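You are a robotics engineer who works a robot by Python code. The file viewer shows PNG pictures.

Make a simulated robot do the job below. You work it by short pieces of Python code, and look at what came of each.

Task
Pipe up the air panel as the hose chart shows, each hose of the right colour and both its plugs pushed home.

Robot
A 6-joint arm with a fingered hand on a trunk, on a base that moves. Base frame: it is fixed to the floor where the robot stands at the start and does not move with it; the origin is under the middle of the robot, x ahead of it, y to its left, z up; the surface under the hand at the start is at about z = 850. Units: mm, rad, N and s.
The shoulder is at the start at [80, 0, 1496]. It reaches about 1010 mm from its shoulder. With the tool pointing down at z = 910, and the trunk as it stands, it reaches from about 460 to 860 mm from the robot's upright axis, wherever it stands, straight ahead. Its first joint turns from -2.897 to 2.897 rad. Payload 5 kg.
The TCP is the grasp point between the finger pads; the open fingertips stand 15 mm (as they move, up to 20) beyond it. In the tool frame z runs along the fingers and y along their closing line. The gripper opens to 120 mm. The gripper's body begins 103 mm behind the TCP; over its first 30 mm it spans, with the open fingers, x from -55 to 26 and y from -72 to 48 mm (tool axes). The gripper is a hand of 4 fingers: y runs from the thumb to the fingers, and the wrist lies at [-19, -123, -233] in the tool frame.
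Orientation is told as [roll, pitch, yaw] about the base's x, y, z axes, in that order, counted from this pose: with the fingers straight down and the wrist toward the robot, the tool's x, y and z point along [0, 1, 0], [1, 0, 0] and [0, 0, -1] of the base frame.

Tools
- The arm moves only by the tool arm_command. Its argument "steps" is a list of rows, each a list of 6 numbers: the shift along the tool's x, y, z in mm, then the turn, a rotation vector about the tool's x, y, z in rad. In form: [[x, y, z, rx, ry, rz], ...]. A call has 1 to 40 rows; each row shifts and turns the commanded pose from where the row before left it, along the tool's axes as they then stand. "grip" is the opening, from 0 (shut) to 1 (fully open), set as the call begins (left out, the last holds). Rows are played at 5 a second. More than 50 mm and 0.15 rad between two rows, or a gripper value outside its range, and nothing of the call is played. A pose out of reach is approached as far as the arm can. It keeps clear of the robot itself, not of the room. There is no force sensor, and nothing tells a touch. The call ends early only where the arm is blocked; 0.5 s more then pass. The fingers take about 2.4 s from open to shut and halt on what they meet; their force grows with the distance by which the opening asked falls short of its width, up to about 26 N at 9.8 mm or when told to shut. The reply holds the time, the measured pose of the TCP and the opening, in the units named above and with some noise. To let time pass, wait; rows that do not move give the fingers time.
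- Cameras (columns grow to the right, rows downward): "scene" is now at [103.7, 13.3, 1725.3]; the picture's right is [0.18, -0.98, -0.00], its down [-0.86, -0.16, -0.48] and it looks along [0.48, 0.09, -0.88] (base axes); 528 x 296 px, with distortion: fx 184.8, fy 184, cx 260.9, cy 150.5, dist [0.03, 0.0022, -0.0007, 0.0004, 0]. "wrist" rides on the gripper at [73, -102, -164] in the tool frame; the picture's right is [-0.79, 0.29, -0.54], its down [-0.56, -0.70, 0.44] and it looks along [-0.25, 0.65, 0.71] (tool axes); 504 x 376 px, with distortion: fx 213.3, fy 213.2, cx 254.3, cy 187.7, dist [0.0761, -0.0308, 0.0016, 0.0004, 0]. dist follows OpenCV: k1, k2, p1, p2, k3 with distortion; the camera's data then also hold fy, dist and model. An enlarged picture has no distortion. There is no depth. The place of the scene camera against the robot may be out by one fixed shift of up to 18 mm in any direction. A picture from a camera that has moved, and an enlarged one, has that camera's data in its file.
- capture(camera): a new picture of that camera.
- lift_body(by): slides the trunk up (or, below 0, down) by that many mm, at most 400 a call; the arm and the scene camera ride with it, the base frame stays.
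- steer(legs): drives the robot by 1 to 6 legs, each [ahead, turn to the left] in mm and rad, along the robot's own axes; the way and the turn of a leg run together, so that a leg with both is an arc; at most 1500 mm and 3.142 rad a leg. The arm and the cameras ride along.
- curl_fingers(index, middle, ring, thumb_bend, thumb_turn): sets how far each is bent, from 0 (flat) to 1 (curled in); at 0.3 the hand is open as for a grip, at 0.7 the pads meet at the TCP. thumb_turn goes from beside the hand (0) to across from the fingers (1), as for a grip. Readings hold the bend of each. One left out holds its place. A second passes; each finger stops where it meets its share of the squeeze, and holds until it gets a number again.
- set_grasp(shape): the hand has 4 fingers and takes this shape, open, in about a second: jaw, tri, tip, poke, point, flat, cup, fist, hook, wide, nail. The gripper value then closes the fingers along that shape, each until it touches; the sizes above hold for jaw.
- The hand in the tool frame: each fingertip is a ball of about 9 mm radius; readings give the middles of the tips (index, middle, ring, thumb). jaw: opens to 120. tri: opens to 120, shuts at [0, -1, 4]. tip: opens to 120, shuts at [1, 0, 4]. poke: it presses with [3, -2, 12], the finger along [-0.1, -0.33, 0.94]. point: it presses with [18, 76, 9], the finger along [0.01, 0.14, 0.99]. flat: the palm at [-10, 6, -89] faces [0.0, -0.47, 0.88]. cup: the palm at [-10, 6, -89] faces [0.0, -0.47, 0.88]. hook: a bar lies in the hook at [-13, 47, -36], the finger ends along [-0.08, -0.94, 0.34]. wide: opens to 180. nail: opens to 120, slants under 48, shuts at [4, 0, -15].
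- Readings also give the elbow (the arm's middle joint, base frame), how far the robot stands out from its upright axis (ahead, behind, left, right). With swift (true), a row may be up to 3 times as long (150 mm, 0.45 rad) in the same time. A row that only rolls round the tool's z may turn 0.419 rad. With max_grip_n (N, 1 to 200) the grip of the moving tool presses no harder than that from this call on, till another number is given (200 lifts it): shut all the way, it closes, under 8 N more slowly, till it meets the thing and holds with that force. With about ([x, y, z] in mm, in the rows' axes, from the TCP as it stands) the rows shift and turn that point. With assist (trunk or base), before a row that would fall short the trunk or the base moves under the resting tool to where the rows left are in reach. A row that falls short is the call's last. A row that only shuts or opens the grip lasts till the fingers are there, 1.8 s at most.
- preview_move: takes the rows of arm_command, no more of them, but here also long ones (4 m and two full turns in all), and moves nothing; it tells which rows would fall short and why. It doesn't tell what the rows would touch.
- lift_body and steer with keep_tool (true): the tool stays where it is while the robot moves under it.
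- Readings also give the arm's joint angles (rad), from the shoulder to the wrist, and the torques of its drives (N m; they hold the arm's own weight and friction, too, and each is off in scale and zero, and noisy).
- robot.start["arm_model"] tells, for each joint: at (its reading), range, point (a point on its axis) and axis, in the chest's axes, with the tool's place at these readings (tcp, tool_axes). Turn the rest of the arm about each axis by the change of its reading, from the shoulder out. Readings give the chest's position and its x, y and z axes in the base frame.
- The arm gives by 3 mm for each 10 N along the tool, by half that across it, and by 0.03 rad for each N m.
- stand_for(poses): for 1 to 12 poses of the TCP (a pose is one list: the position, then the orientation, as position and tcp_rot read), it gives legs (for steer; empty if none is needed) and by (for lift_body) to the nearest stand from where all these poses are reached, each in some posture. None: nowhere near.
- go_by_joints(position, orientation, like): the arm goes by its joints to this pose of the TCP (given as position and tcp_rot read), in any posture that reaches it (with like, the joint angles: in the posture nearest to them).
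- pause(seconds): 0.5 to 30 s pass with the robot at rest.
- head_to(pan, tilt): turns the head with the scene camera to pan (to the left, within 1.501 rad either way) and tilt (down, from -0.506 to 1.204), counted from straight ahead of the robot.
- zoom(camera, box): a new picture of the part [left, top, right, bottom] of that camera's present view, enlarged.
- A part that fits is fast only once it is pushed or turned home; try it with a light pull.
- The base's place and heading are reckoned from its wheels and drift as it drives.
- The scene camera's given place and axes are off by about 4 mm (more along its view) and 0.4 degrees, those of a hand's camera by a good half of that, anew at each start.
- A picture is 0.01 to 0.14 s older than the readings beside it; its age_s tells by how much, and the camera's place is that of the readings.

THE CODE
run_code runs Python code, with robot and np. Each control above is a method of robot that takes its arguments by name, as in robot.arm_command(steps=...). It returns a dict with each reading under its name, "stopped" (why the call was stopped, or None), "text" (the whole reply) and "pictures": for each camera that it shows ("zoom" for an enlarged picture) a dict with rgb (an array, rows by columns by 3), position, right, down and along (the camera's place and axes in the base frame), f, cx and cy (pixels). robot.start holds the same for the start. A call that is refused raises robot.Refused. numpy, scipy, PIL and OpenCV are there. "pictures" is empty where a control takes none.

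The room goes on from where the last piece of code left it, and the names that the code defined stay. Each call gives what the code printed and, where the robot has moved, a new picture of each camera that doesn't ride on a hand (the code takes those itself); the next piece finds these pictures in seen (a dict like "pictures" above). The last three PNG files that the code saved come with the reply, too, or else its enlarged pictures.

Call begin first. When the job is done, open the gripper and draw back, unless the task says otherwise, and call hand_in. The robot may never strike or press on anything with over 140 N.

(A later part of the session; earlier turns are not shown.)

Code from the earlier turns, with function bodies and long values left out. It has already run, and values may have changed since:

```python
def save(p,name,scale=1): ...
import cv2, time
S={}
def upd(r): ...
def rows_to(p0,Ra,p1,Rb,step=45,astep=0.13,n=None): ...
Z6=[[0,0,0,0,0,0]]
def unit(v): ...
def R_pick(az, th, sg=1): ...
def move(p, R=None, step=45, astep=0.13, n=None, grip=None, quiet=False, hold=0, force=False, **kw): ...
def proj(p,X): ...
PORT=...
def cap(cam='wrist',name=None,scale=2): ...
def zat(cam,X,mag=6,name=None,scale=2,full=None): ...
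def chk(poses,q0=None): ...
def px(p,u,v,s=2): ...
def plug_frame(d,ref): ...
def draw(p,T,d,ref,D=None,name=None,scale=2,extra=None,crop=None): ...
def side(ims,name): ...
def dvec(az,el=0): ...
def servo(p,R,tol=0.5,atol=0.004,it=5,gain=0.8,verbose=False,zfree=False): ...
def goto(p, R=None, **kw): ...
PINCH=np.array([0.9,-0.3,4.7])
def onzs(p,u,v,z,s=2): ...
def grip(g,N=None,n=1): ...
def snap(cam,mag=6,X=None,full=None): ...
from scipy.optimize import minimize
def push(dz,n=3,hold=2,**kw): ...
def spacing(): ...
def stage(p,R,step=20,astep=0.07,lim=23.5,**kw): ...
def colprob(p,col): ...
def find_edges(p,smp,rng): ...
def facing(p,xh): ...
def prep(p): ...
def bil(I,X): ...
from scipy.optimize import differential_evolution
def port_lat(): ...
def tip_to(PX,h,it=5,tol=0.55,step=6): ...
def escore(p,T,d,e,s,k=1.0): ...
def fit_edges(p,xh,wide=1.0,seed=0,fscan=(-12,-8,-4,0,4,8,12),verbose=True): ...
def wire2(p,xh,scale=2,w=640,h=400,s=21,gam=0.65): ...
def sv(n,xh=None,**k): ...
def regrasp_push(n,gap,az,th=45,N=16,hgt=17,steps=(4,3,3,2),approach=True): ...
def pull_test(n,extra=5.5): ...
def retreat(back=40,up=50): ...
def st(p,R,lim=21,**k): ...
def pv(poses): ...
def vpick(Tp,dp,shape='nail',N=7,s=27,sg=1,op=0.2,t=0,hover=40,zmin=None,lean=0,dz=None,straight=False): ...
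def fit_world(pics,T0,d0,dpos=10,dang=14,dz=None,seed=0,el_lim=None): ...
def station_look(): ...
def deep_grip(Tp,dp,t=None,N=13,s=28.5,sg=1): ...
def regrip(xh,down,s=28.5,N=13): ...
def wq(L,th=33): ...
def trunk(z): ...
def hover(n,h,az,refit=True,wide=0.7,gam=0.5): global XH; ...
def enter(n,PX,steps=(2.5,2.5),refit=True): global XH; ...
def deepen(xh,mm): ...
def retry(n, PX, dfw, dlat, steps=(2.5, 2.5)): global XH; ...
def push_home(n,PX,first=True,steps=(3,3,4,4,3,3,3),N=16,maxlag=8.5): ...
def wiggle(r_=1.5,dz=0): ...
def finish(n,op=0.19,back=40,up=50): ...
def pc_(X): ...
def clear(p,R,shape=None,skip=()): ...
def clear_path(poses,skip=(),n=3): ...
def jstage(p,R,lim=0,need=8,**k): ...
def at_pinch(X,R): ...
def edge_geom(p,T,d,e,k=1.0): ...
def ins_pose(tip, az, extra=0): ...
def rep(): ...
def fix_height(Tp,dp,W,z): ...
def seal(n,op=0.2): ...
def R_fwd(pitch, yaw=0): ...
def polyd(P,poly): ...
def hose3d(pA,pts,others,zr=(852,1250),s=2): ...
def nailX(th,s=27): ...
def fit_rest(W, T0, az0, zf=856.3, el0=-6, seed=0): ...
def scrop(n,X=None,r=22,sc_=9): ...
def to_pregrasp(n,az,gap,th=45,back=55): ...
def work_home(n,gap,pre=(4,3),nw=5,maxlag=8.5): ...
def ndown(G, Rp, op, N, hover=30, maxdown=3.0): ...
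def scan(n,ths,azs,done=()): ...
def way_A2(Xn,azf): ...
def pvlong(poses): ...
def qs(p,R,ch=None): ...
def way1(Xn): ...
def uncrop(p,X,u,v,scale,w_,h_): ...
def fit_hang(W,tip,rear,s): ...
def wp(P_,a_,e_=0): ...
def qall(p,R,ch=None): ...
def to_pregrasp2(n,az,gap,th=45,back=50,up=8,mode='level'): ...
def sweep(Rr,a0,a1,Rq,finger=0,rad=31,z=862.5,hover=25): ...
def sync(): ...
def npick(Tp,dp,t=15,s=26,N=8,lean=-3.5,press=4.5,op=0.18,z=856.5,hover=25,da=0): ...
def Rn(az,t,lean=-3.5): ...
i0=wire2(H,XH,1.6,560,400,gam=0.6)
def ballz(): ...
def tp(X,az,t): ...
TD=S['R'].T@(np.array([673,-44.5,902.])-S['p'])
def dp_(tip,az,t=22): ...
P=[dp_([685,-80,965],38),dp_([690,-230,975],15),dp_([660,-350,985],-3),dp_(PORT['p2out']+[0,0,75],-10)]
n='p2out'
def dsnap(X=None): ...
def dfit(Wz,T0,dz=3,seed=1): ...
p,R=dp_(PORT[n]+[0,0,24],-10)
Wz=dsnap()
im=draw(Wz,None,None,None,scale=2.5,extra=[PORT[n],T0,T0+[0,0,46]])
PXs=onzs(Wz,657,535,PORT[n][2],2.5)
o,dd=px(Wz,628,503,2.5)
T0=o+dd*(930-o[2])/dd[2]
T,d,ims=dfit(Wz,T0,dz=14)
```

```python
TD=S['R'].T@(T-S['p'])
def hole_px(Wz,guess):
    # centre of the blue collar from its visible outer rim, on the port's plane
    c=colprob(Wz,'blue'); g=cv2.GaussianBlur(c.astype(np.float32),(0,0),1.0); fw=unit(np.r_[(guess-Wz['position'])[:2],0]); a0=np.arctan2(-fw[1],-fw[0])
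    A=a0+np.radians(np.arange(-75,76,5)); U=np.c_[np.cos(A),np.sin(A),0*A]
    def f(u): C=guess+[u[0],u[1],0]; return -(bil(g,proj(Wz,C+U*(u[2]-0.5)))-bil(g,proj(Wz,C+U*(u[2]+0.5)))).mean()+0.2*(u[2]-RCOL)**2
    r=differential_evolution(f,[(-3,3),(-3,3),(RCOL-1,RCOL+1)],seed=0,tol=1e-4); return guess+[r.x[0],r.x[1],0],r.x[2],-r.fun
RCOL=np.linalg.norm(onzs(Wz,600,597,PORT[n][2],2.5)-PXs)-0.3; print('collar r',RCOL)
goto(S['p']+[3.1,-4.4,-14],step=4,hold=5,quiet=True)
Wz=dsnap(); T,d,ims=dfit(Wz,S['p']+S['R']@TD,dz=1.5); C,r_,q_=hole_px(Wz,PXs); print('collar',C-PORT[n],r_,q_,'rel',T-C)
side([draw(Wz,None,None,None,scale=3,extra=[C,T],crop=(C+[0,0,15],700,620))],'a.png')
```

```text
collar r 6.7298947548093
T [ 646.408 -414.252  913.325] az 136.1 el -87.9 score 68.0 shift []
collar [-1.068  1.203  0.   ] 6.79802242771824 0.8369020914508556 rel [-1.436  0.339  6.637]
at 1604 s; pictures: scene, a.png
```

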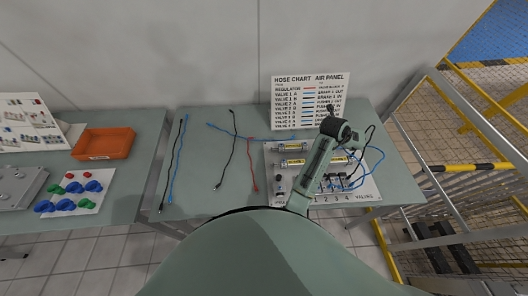

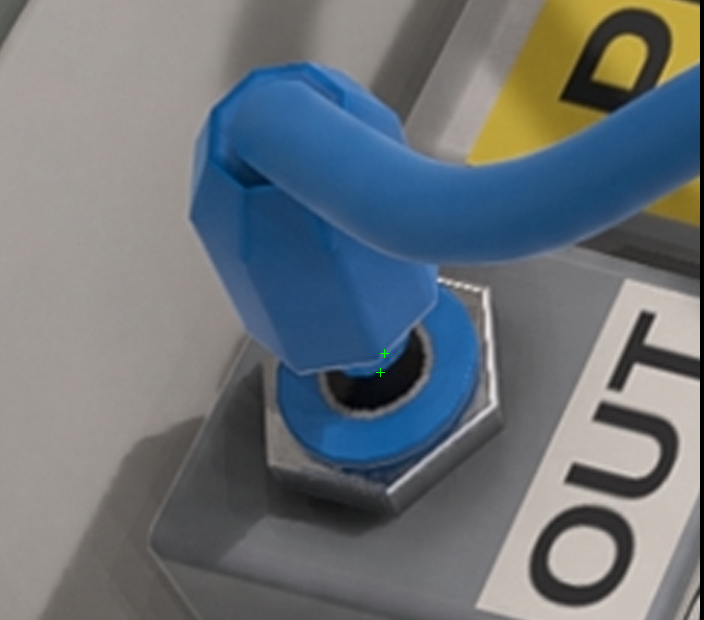

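```python
ims=[]
for dz in (4,4,4,4):
    push(dz,n=2,hold=3); Wz=dsnap(); ims.append(draw(Wz,None,None,None,scale=2.2,extra=[S['p']+S['R']@TD+[0,0,46]],crop=(C+[0,0,15],400,420)))
side(ims,'a.png')
```

```text
p [ 534.3 -426.8 1061.7] lag [-0.119 -0.763 -1.65 ] [2.2, 7.0, 6.1] [0.4, -12.0, 4.7] tq 18.47 9.25 
p [ 536.  -427.5 1057.9] lag [ 1.581 -1.463 -1.45 ] [2.2, 7.0, 6.1] [0.4, -12.0, 4.7] tq 18.67 9.54 
p [ 535.2 -426.7 1053.5] lag [ 0.781 -0.663 -1.85 ] [2.2, 7.0, 6.1] [0.4, -12.0, 4.7] tq 18.25 9.26 
p [ 535.9 -427.7 1050.6] lag [ 1.481 -1.663 -0.75 ] [2.2, 7.0, 6.1] [0.4, -12.0, 4.7] tq 18.48 9.47
at 1608 s; pictures: scene, a.png
```

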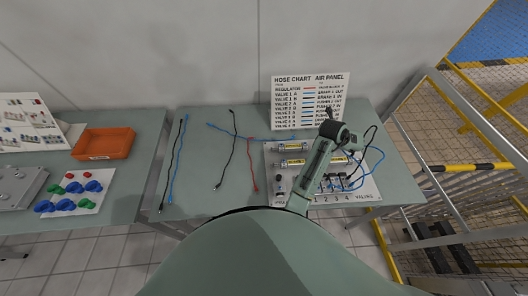

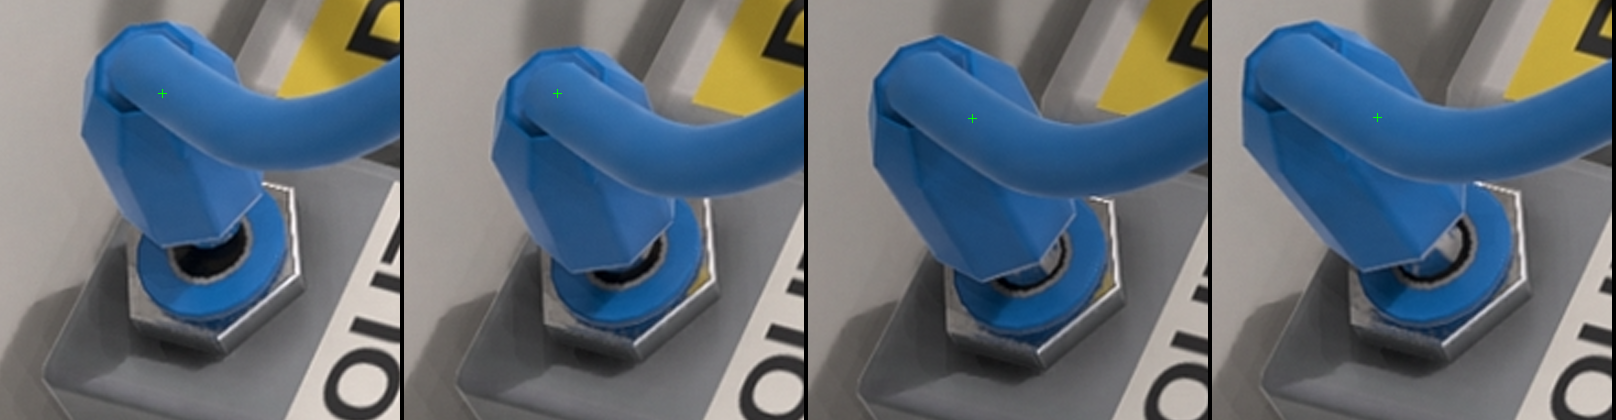

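```python
def lean_fit(Wz,C,seed=0,zr=(-9,3)):
    # plug with its stem through the mouth C: lean and depth
    prep(Wz)
    def mk(u):
        d=unit(np.array([-np.tan(np.radians(u[0])),-np.tan(np.radians(u[1])),-1.])); e1,e2=plug_frame(d,np.array([1.,0,0])); return C+[u[4],u[5],0]-d*u[2],d,e1*np.cos(np.radians(u[3]))+e2*np.sin(np.radians(u[3]))
    f=lambda u,s:-escore(Wz,*mk(u),s)+1.5*(u[4]**2+u[5]**2)
    r=differential_evolution(f,[(-22,22),(-22,22),zr,(-23,23),(-1,1),(-1,1)],args=(2.0,),popsize=12,maxiter=60,tol=1e-3,seed=seed,polish=False)
    q=minimize(f,r.x,args=(1.0,),method='Nelder-Mead',options=dict(maxfev=500,xatol=.03,fatol=.01,initial_simplex=r.x+np.vstack([np.zeros(6),np.diag([1,1,.5,4,.3,.3])])))
    print('lean x,y %.1f %.1f  tip height %.1f off %.1f %.1f score %.1f'%(*q.x[[0,1,2,4,5]],-q.fun)); pp=dict(Wz); pp.pop('caps',None)
    return q.x,draw(pp,*mk(q.x),scale=2.2,crop=(C+[0,0,15],420,420))
C,r_,q_=hole_px(Wz,C); print(C-PORT[n],r_,q_); u,i0=lean_fit(Wz,C); ims=[i0]
for k in range(2):
    move(S['pc']+[-5,0,0],step=3,hold=3,quiet=True); Wz=dsnap(); C,r_,q_=hole_px(Wz,C); print(C-PORT[n],r_,q_); u,i0=lean_fit(Wz,C); ims.append(i0)
side(ims,'a.png')
```

```text
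[-0.921  0.68   0.   ] 6.824139822343472 0.8123755914856308
Traceback (most recent call last):
  File "code343", line 11, in <module>
    C,r_,q_=hole_px(Wz,C); print(C-PORT[n],r_,q_); u,i0=lean_fit(Wz,C); ims=[i0]
                                                        ~~~~~~~~^^^^^^
  File "code343", line 7, in lean_fit
    r=differential_evolution(f,[(-22,22),(-22,22),zr,(-23,23),(-1,1),(-1,1)],args=(2.0,),popsize=12,maxiter=60,tol=1e-3,seed=seed,polish=False)
  File "code343", line 6, in <lambda>
    f=lambda u,s:-escore(Wz,*mk(u),s)+1.5*(u[4]**2+u[5]**2)
                  ~~~~~~^^^^^^^^^^^^^
  File "code95", line 22, in escore
    X,Tn,W,sl=edge_geom(p,T,d,e,k); gx,gy=bil(p['G'][s][0],X),bil(p['G'][s][1],X)
                                              ~~~~~~^^^
KeyError: 2.0
at 1608 s; pictures: none, as the robot has not moved
```

```python
def lean_fit(Wz,C,seed=0,zr=(-9,3)):
    prep(Wz)
    def mk(u):
        d=unit(np.array([-np.tan(np.radians(u[0])),-np.tan(np.radians(u[1])),-1.])); e1,e2=plug_frame(d,np.array([1.,0,0])); return C+[u[4],u[5],0]-d*u[2],d,e1*np.cos(np.radians(u[3]))+e2*np.sin(np.radians(u[3]))
    f=lambda u,s:-escore(Wz,*mk(u),s)+1.5*(u[4]**2+u[5]**2)
    r=differential_evolution(f,[(-22,22),(-22,22),zr,(-23,23),(-1,1),(-1,1)],args=(2.2,),popsize=12,maxiter=60,tol=1e-3,seed=seed,polish=False)
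    q=minimize(f,r.x,args=(1.0,),method='Nelder-Mead',options=dict(maxfev=500,xatol=.03,fatol=.01,initial_simplex=r.x+np.vstack([np.zeros(6),np.diag([1,1,.5,4,.3,.3])])))
    print('lean x,y %.1f %.1f  tip height %.1f off %.1f %.1f score %.1f'%(*q.x[[0,1,2,4,5]],-q.fun)); pp=dict(Wz); pp.pop('caps',None)
    return q.x,draw(pp,*mk(q.x),scale=2.2,crop=(C+[0,0,15],420,420))
u,i0=lean_fit(Wz,C); ims=[i0]
for k in range(2):
    move(S['pc']+[-5,0,0],step=3,hold=3,quiet=True); Wz=dsnap(); C,r_,q_=hole_px(Wz,C); print(C-PORT[n],r_,q_); u,i0=lean_fit(Wz,C); ims.append(i0)
side(ims,'a.png')
```

```text
lean x,y 18.2 -8.8  tip height -9.1 off -0.7 0.2 score 85.0
[-1.387  2.425  0.   ] 6.771118311197072 0.8108594407939123
lean x,y 3.7 -3.5  tip height -4.2 off 0.1 -0.4 score 70.4
[-2.575  0.983  0.   ] 6.7735621456073725 0.7917957473962419
lean x,y -3.7 -2.4  tip height -2.0 off 0.1 -0.3 score 75.5
at 1611 s; pictures: scene, a.png
```

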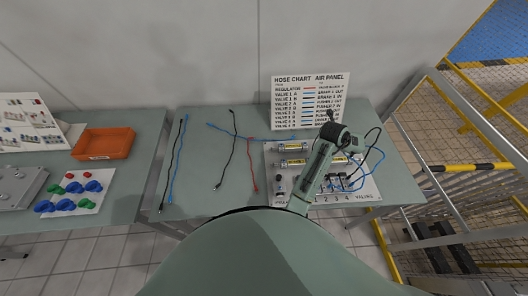

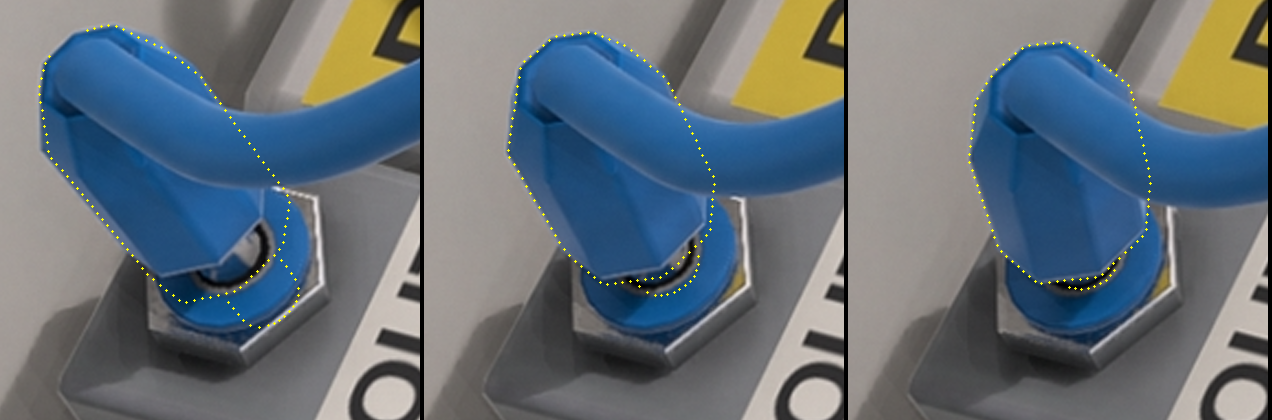

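```python
ims=[]
def look_():
    global C,u
    Wz=dsnap(); C,r_,q_=hole_px(Wz,C); u,i0=lean_fit(Wz,C,zr=(-9,1)); ims.append(i0)
p0=S['pc']+[2.5,1.8,0]
def circ(p0,r,dz=0,dx=0):
    rows=[];pp=S['pc']
    pts=[p0+[r*np.cos(a)+dx*i/8,r*np.sin(a),-dz*i/8] for i,a in enumerate(np.radians(np.arange(0,361,45)))]+[p0+[dx,0,-dz]]
    for p in pts: rows+=rows_to(pp,S['Rc'],p,S['Rc'],n=1); pp=p
    upd(robot.arm_command(steps=rows+Z6*3)); S['pc']=pp.copy()
circ(p0,2.5); look_()
circ(S['pc']+[-u[0]*0.7,-u[1]*0.7,0],2.5,dz=6,dx=-5); look_()
circ(S['pc']+[-u[0]*0.7,-u[1]*0.7,0],1.5,dz=6,dx=-5); look_()
side(ims,'a.png'); rep()
```

```text
lean x,y -0.0 -1.1  tip height -1.4 off 0.0 0.1 score 79.0
lean x,y 2.8 -0.4  tip height -4.9 off -0.2 -0.3 score 69.6
lean x,y -2.2 1.5  tip height -1.3 off -0.0 -0.2 score 78.9
[ 516.6 -424.7 1038.6] lag [ 1.635 -1.481 -0.75 ] [2.2, 7.0, 6.1] [0.4, -12.0, 4.7] 18.08 9.57
at 1619 s; pictures: scene, a.png
```

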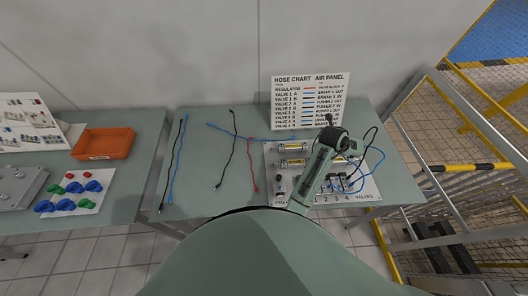

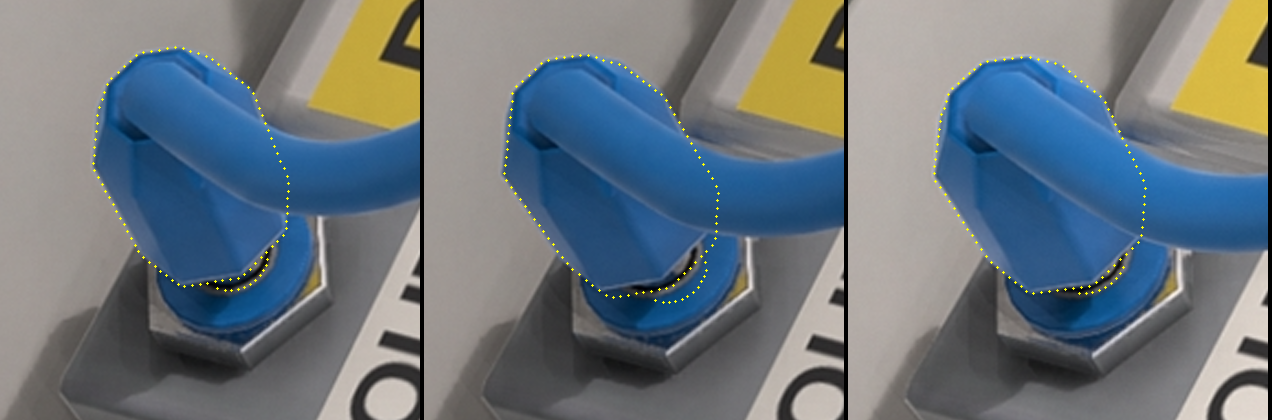

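```python
move(S['pc']+[14,0,20],step=5,quiet=True); move(S['pc']+[0,0,70],step=12,quiet=True)
Tt=np.array([764,-148,852.])
P=[dp_([665,-340,985],-3),dp_([735,-210,975],16),dp_(Tt+[0,0,95],22),dp_(Tt+[0,0,20],22)]
print([p.round() for p,_ in P],clear_path(P),chk(P)[0],pv(P),[round(np.linalg.norm(p-[391,-366,946])) for p,R in P])
for p,R in P: stage(p,R,step=10,astep=0.04,lim=17)
upd(robot.arm_command(steps=Z6*4))
Wf=cap('wrist','w.png',2); Z=zat('scene',np.array([600,-260,920.]),3.2,'z.png',2)
```

```text
[array([ 554., -365., 1138.]), array([ 638., -270., 1128.]), array([ 674., -218., 1100.]), array([ 674., -218., 1025.])] (106.3, 'port p1in', 3) 0.25870496672139054 True [252, 322, 355, 329]
at [ 556.6 -366.6 1135.6] spacing 20.1 [3.2, 7.9, 6.0] [0.4, -12.0, 4.7]
at [ 641.  -271.4 1126.8] spacing 20.1 [3.2, 7.9, 6.0] [0.4, -12.0, 4.7]
at [ 674.1 -220.7 1098.7] spacing 20.1 [3.2, 7.9, 6.0] [0.4, -12.0, 4.7]
at [ 675.9 -217.7 1026.7] spacing 20.1 [3.2, 7.9, 6.0] [0.4, -12.0, 4.7]
at 1633 s; pictures: scene, w.png, z.png
```

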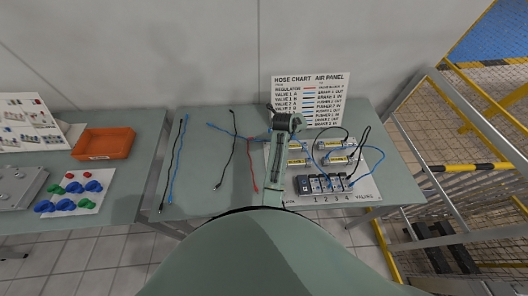

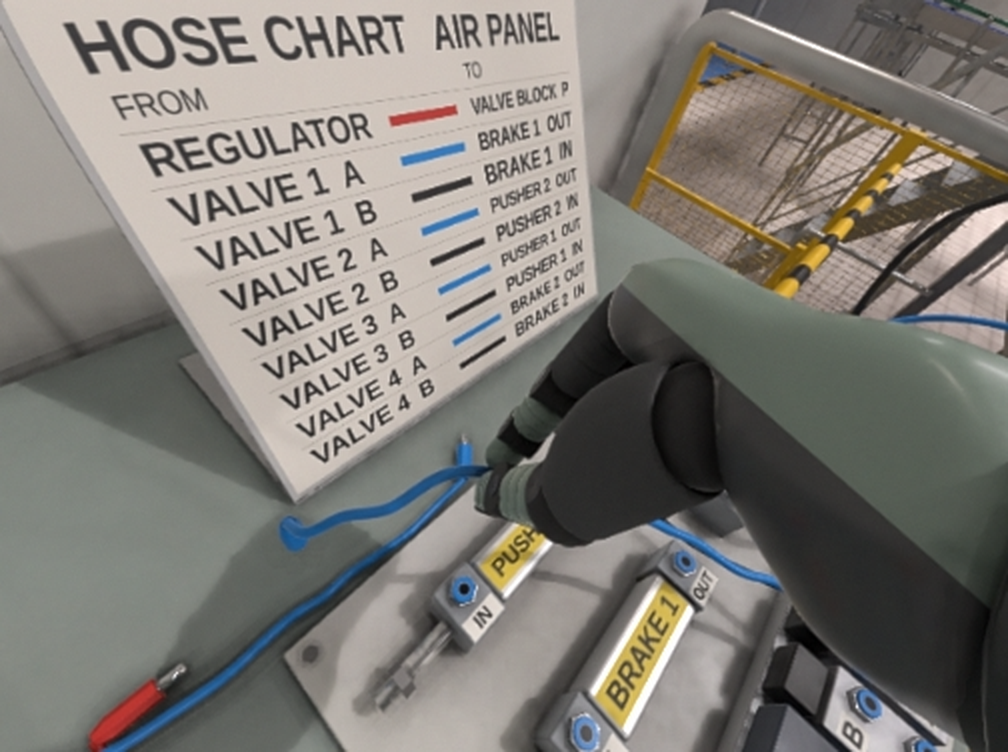

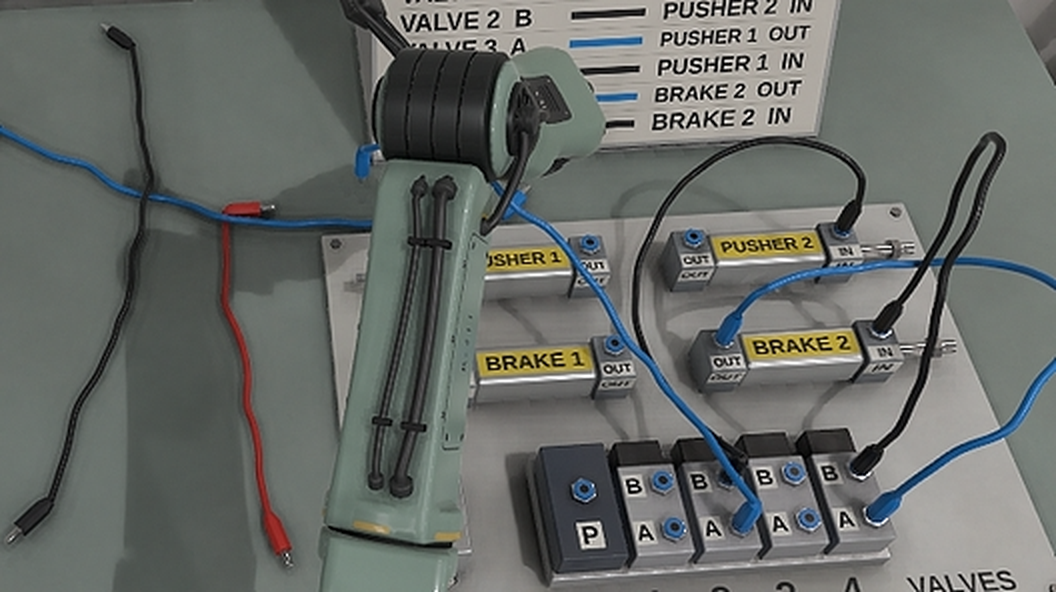

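```python
ims=[]
for X,az_,t_ in [([674,-216,1000],22,22),([645,-234,965],22,16),([622,-248,930],22,10)]:
    stage(*tp(X,az_,t_),step=8,astep=0.04,lim=17,hold=1); ims.append(draw(snap('wrist',2,np.array([715,-185,885.])),None,None,None,scale=1.05))
side(ims,'a.png'); Z=zat('scene',np.array([600,-260,920.]),3.2,'z.png',2)
```

```text
at [ 673.7 -219.  1003.6] spacing 20.1 [3.2, 7.9, 6.0] [0.4, -12.0, 4.7]
at [ 644.4 -236.5  969.6] spacing 20.1 [3.2, 7.9, 6.0] [0.4, -12.0, 4.7]
at [ 622.5 -248.9  933.9] spacing 20.1 [3.2, 7.9, 6.0] [0.4, -12.0, 4.7]
at 1638 s; pictures: scene, a.png, z.png
```

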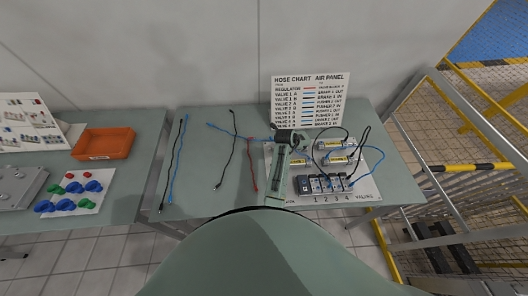

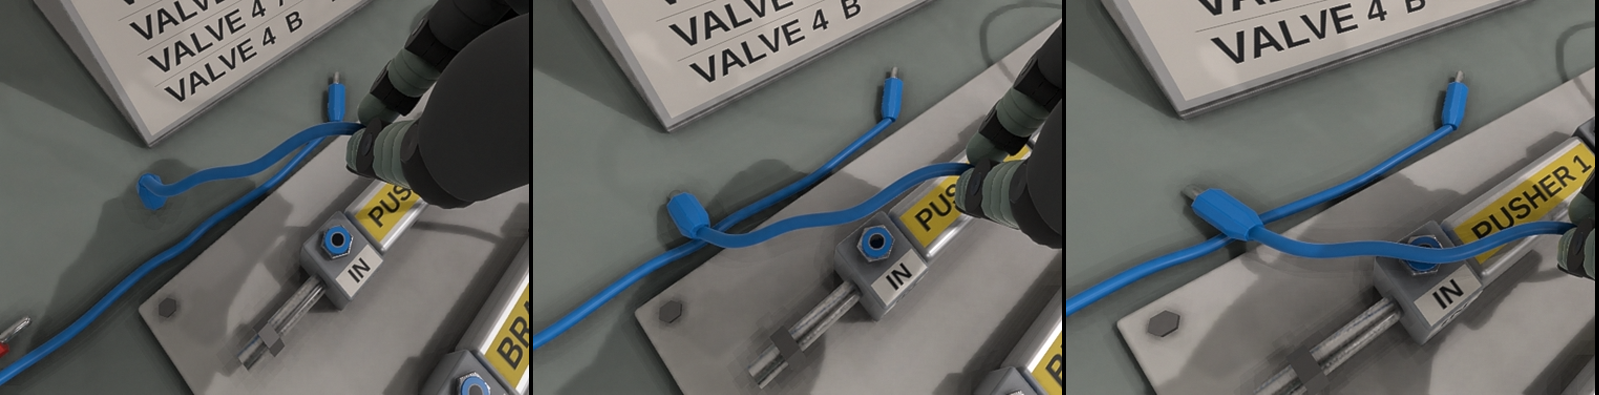

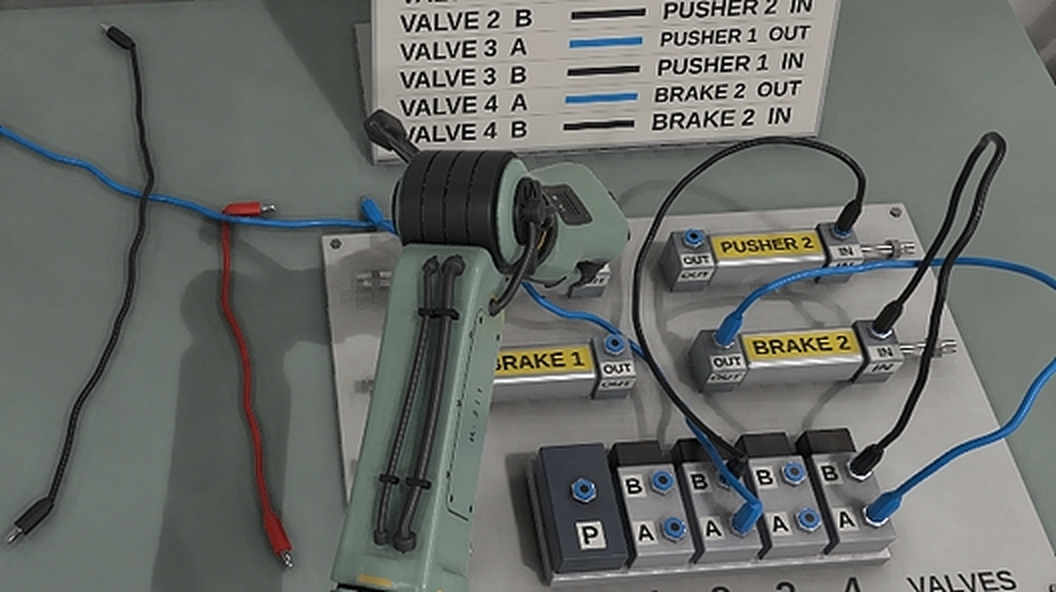

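```python
stage(*tp([614,-266,922],20,12),step=6,astep=0.04,lim=17,hold=1); stage(*tp([613,-268,906],20,14),step=5,astep=0.04,lim=17,hold=2); print(clear(S['p'],S['R']))
a=snap('wrist',2,np.array([700,-200,885.])); save(a,'w.png',2)
Z=zat('scene',np.array([620,-260,900.]),4.5,'z.png',2)
```

```text
at [ 613.  -266.4  926.4] spacing 20.1 [3.2, 7.9, 6.0] [0.4, -12.0, 4.7]
at [ 612.  -269.5  909.8] spacing 20.1 [3.2, 7.9, 6.0] [0.4, -12.0, 4.7]
[(3.5, 'p1', 0), (26.4, 'port p1out', 1), (27.4, 'port b1out', 6)]
at 1641 s; pictures: scene, w.png, z.png
```

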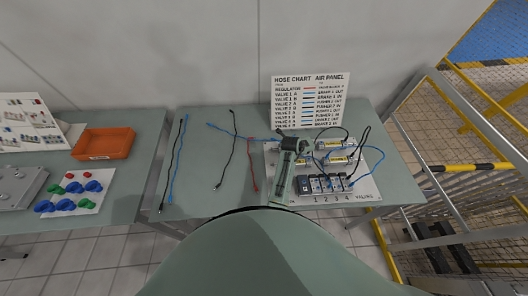

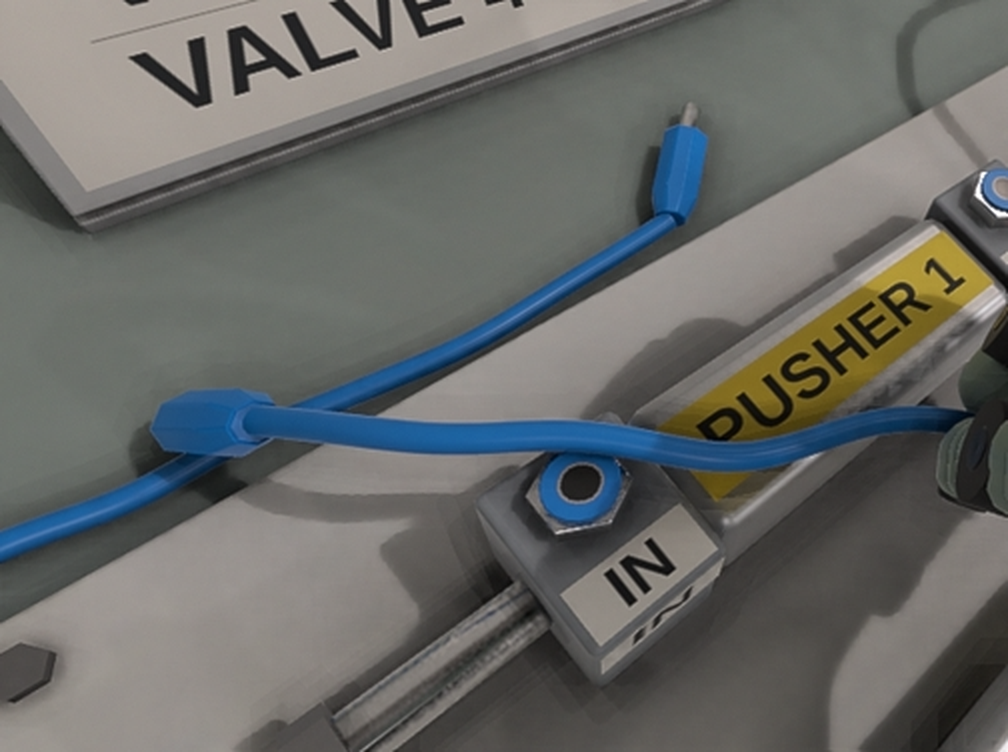

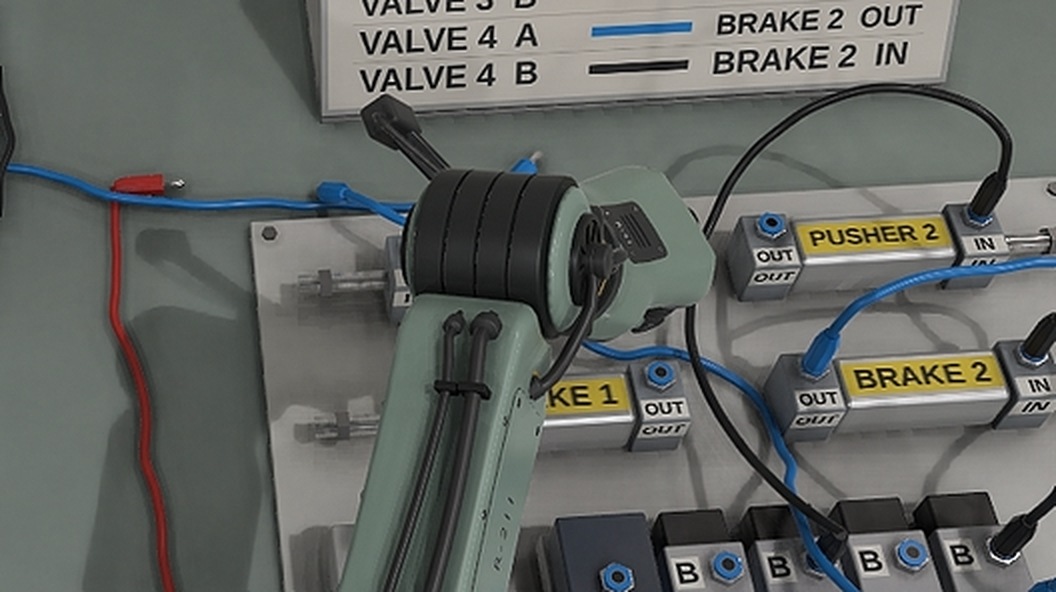

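```python
grip(0.16,8,1); a=snap('wrist',2,np.array([700,-200,885.]))
move(S['pc']+[0,0,45],step=10,hold=2,quiet=True); b=snap('wrist',2,np.array([700,-200,885.]))
side([draw(x,None,None,None,scale=1.4) for x in (a,b)],'a.png'); Z=zat('scene',np.array([620,-260,900.]),4.5,'z.png',2)
```

```text
grip 0.16 w 20.3 [0.7, 18.7, 5.0] [0.0, -18.8, 3.3]
at 1644 s; pictures: scene, a.png, z.png
```

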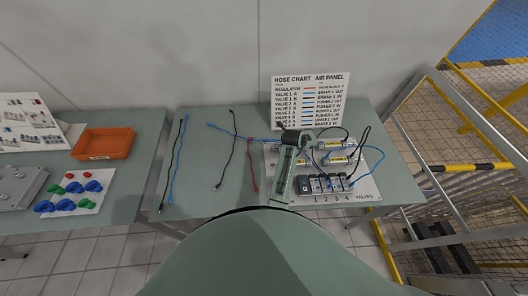

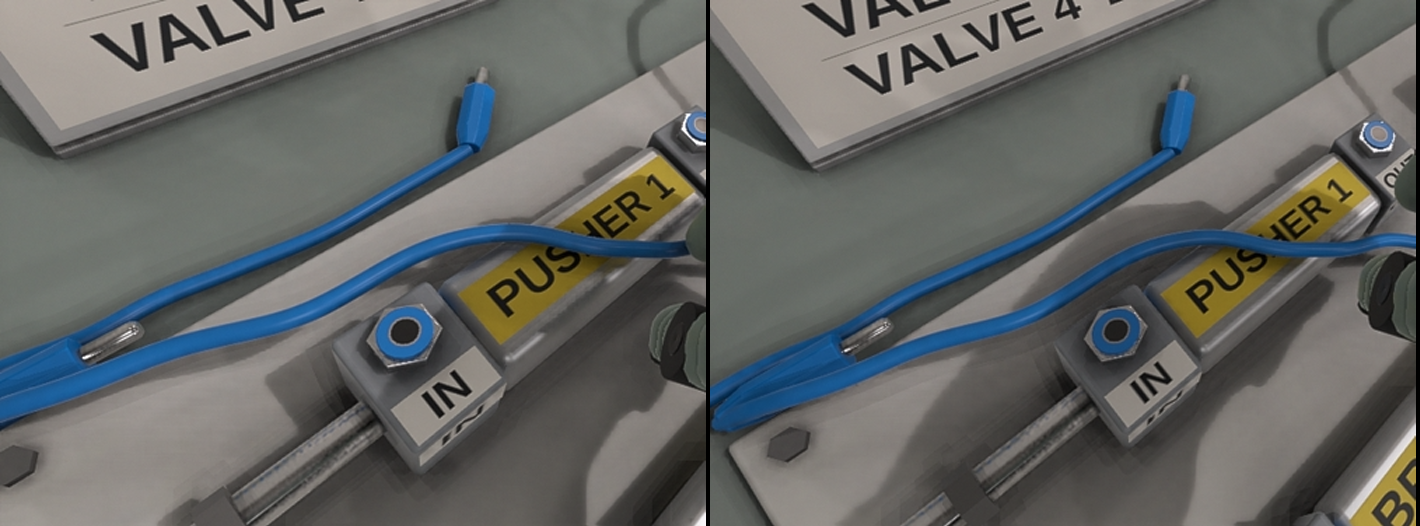

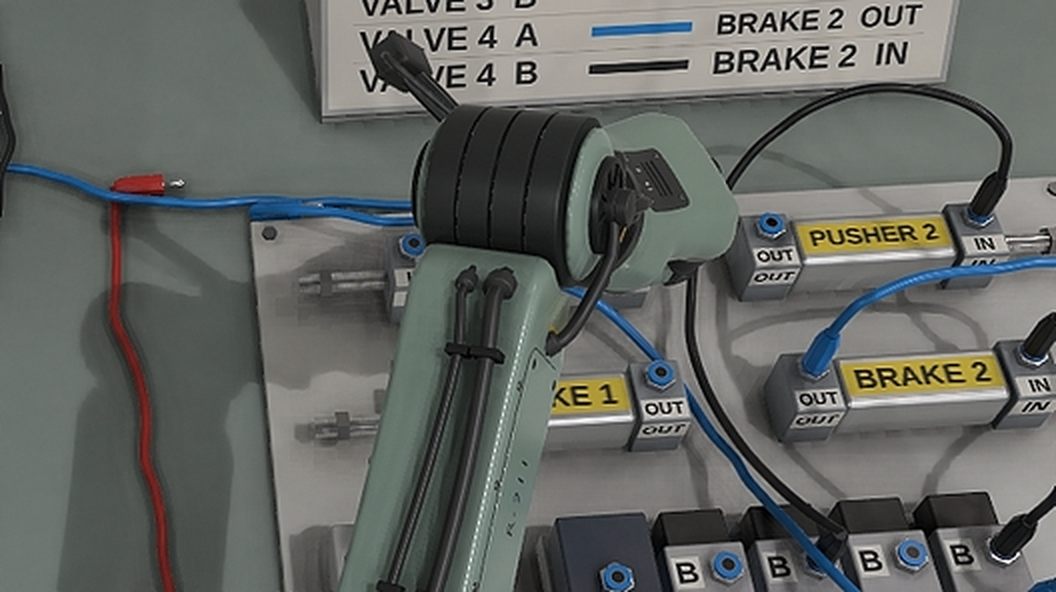

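```python
Rq=R_pick(np.radians(35),np.radians(3))
move(S['pc']+[0,0,25],step=20,quiet=True)
move(np.array([625,-275,975.]),Rq,step=25,hold=2,quiet=True); W1=cap('wrist','w.png',2.2)
move(np.array([670,-285,965.]),Rq,step=25,hold=2,quiet=True); W2=cap('wrist','w2.png',2.2)
```

```text
at 1647 s; pictures: scene, w.png, w2.png
```

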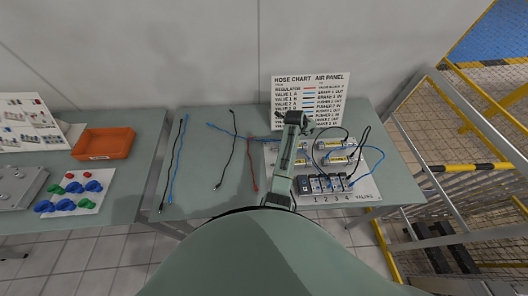

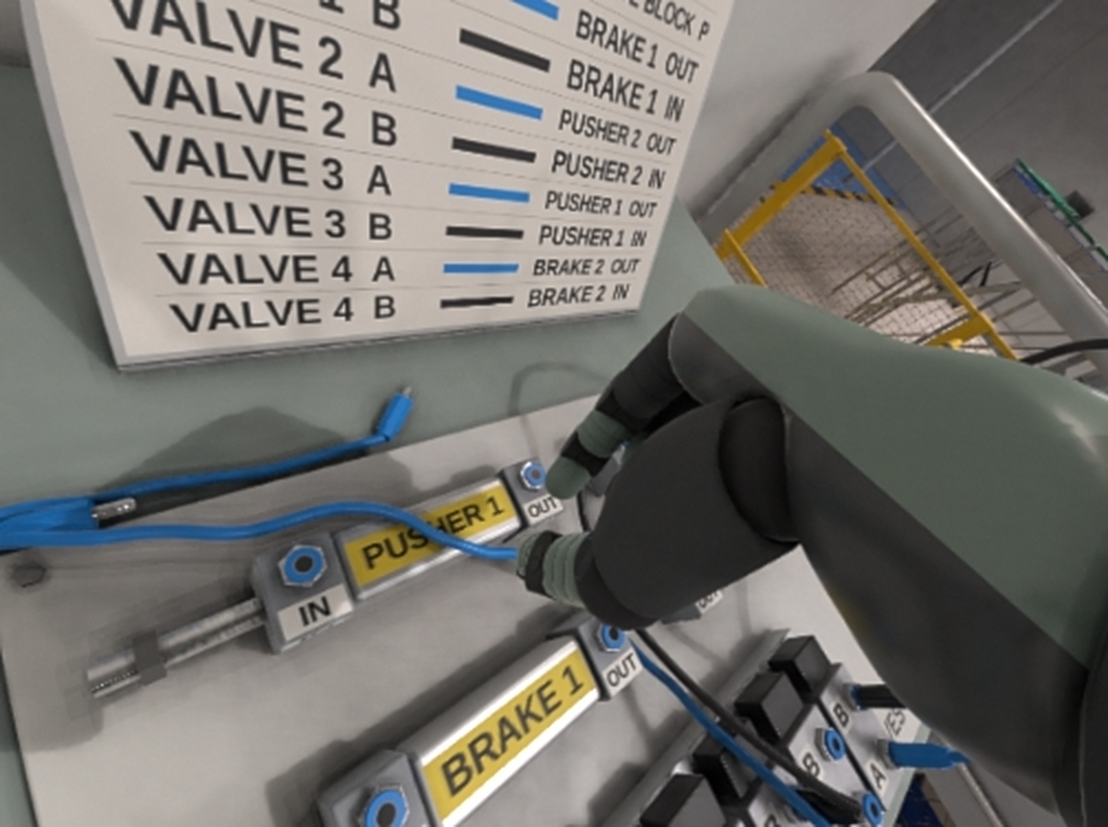

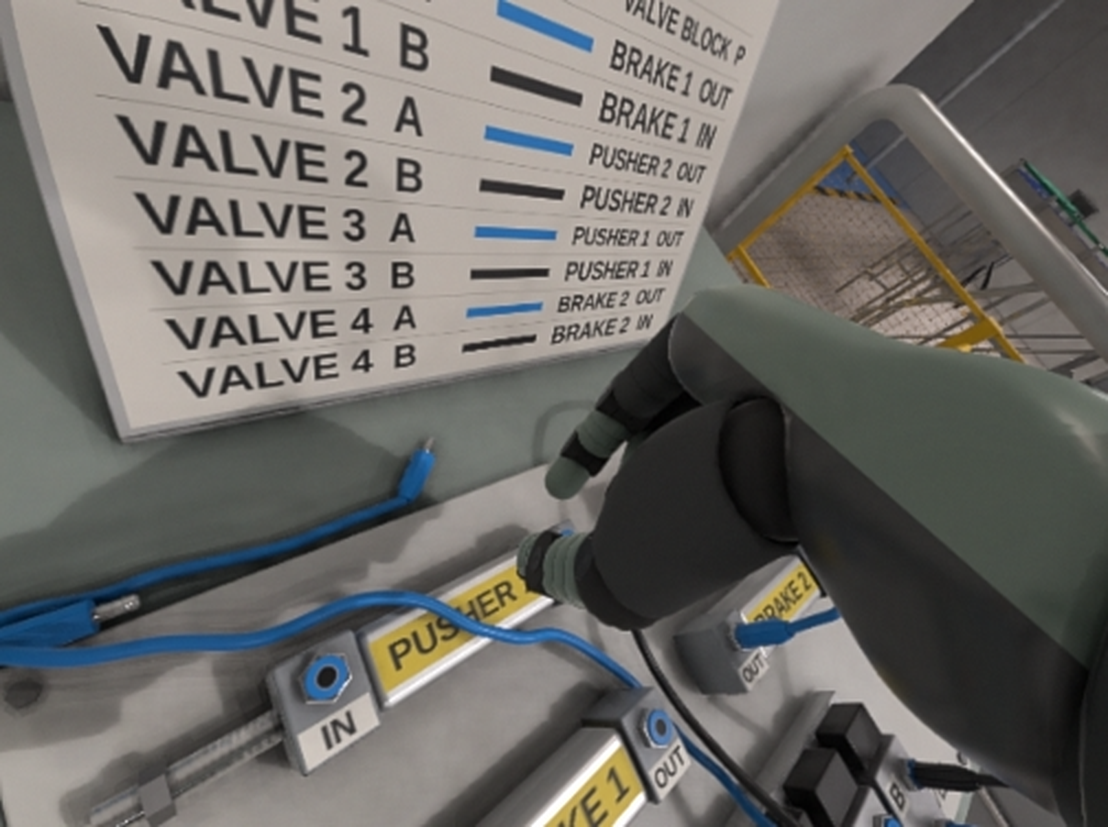

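```python
pol2=np.array([(10,655),(70,658),(130,648),(190,641),(250,639),(295,626),(335,607),(380,598),(420,601),(455,618),(490,632),(520,637),(555,636),(595,654),(635,683)],float)
B3d=hose3d(W1,[(20,540),(80,537),(140,532),(200,534),(250,532),(290,521),(330,511),(380,510),(420,525),(460,545),(500,553)],[(W2,pol2)],s=2.2)
print(np.r_[0,np.cumsum(np.linalg.norm(np.diff(B3d,axis=0),axis=1))].round())
```

```text
(20, 540) [ 732. -117.  853.] res 0.3
(80, 537) [ 718. -135.  872.] res 0.0
(140, 532) [ 711. -153.  876.] res 0.0
(200, 534) [ 702. -171.  872.] res 0.0
(250, 532) [ 693. -188.  876.] res 0.1
(290, 521) [ 690. -203.  881.] res 0.0
(330, 511) [ 687. -220.  883.] res 0.0
(380, 510) [ 675. -239.  891.] res 0.0
(420, 525) [ 658. -252.  896.] res 0.0
(460, 545) [ 640. -270.  888.] res 0.1
(500, 553) [ 625. -292.  884.] res 0.1
[  0.  30.  50.  70.  90. 106. 123. 147. 169. 197. 223.]
at 1647 s; pictures: none, as the robot has not moved
```

```python
Rq=R_pick(np.radians(62),np.radians(3)); G=np.array([705,-165.5,870.5]); Pg=G-Rq@PINCH
print(clear(Pg,Rq,shape='tip'),qall(Pg,Rq)); grip(0.17,8,0)
move(Pg+[0,0,75],Rq,step=22,quiet=True); goto(Pg+[0,0,22],Rq,step=12,hold=1,quiet=True); servo(Pg+[0,0,22],Rq,tol=1.0,atol=.02,it=2)
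a=snap('wrist',2.5,G+[10,25,0]); 
goto(Pg,Rq,step=6,hold=1,quiet=True); servo(Pg,Rq,tol=1.0,atol=.02,it=2); b=snap('wrist',2.5,G+[10,25,0])
side([draw(x,None,None,None,scale=1.4,extra=[G]) for x in (a,b)],'a.png')
```

```text
[(2.9, 'p1rod', 4), (9.3, 'panel', 0), (12.3, 'table', 0)] [array([ 0.27,  0.35,  0.  ,  1.3 , -0.11, -1.02,  0.27])]
grip 0.17 w 20.6 [0.7, 18.7, 5.0] [0.2, -20.4, 3.2]
servo left [ 0.427  0.848 -0.854] [ 0.005 -0.    -0.007] its 1
servo left [-0.873 -0.152 -0.154] [-0.003  0.002  0.004] its 1
at 1654 s; pictures: scene, a.png
```

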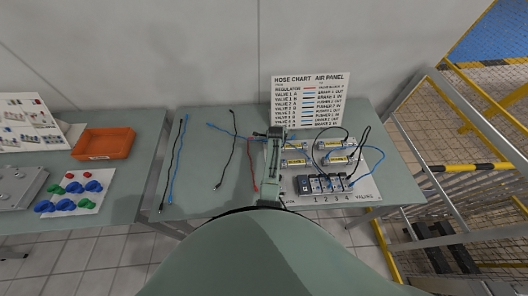

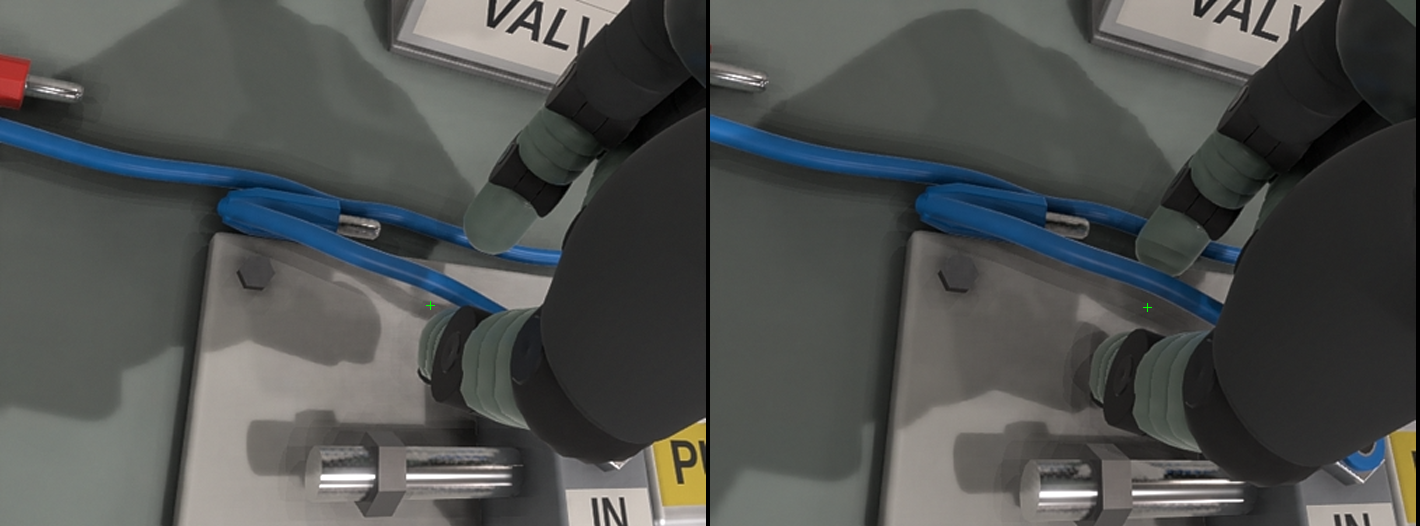

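```python
pol1=np.array([(20,540),(80,537),(140,532),(200,534),(250,532),(290,521),(330,511)],float)*1.4/2.2
B3d=hose3d(b,[(1000-710,228),(1050-710,250),(1100-710,268),(1150-710,283),(1200-710,305)],[(W1,pol1),(W2,pol2*1.4/2.2)],s=1.4)
print(b['position'],W1['position'],W2['position'])
print(onzs(b,930-710,205,856,1.4),onzs(b,1088-710,228,856,1.4),[onzs(b,u-710,v,853,1.4).round() for u,v in [(730,130),(800,155),(870,167),(960,173),(1100,205)]])
```

```text
(290, 228) [ 725. -125.  870.] res 1.6
(340, 250) [ 717. -136.  876.] res 0.7
(390, 268) [ 712. -148.  879.] res 0.9
(440, 283) [ 706. -158.  886.] res 1.8
(490, 305) [ 699. -169.  891.] res 2.7
[ 647.221  -61.126 1043.315] [ 621.682 -156.162 1142.808] [ 669.384 -165.163 1133.908]
[ 735.995 -110.895  856.   ] [ 733.395 -157.347  856.   ] [array([753., -62., 853.]), array([748., -78., 853.]), array([747., -96., 853.]), array([ 748., -120.,  853.]), array([ 743., -164.,  853.])]
at 1654 s; pictures: none, as the robot has not moved
```

```python
G=np.array([705.5,-161,882.]); Pg=G-Rq@PINCH
goto(Pg,Rq,step=6,hold=1,quiet=True); servo(Pg,Rq,tol=1.0,atol=.02,it=2); a=snap('wrist',2.5,G+[10,25,0])
grip(0,8,2); print('spacing %.1f'%spacing()); b=snap('wrist',2.5,G+[10,25,0])
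side([draw(x,None,None,None,scale=1.4,extra=[G]) for x in (a,b)],'a.png')
```

```text
servo left [-0.473  0.448  0.246] [-0.005  0.     0.002] its 1
grip 0 w 0.1 [3.1, 9.1, 6.0] [-0.3, -10.9, 5.0]
spacing 20.3
at 1659 s; pictures: scene, a.png
```

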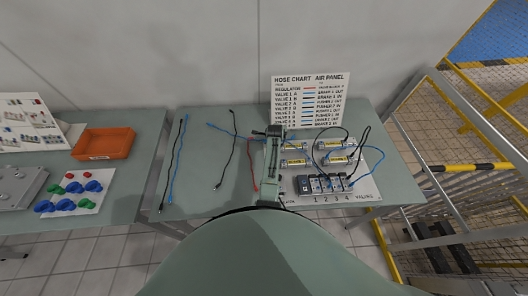

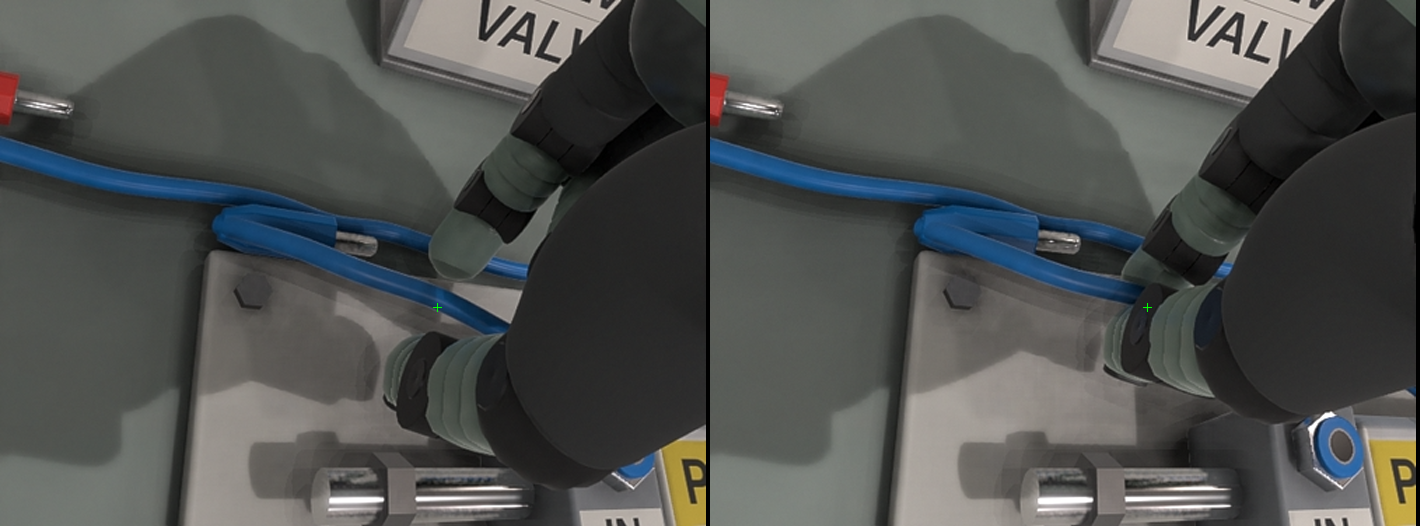

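```python
P=[tp([703,-163,915],62,15),tp([695,-160,945],68,22),tp([655,-135,945],78,22)]
print(clear_path(P),chk(P)[0],pv(P))
for p,R in P: stage(p,R,step=8,astep=0.04,lim=17)
upd(robot.arm_command(steps=Z6*4))
a=snap('wrist',2,np.array([665,-110,905.])); save(a,'w.png',2)
Z=zat('scene',np.array([620,-220,900.]),4,'z.png',2)
```

```text
(14.8, 'p1rod', 3) 0.7269750035335594 True
at [ 703.4 -166.   920.1] spacing 20.3 [3.1, 9.1, 6.0] [-0.3, -10.9, 5.0]
at [ 695.5 -162.5  948.2] spacing 20.3 [3.1, 9.1, 6.0] [-0.3, -10.9, 5.0]
at [ 657.7 -138.5  947.2] spacing 20.3 [3.1, 9.1, 6.0] [-0.3, -10.9, 5.0]
at 1665 s; pictures: scene, w.png, z.png
```

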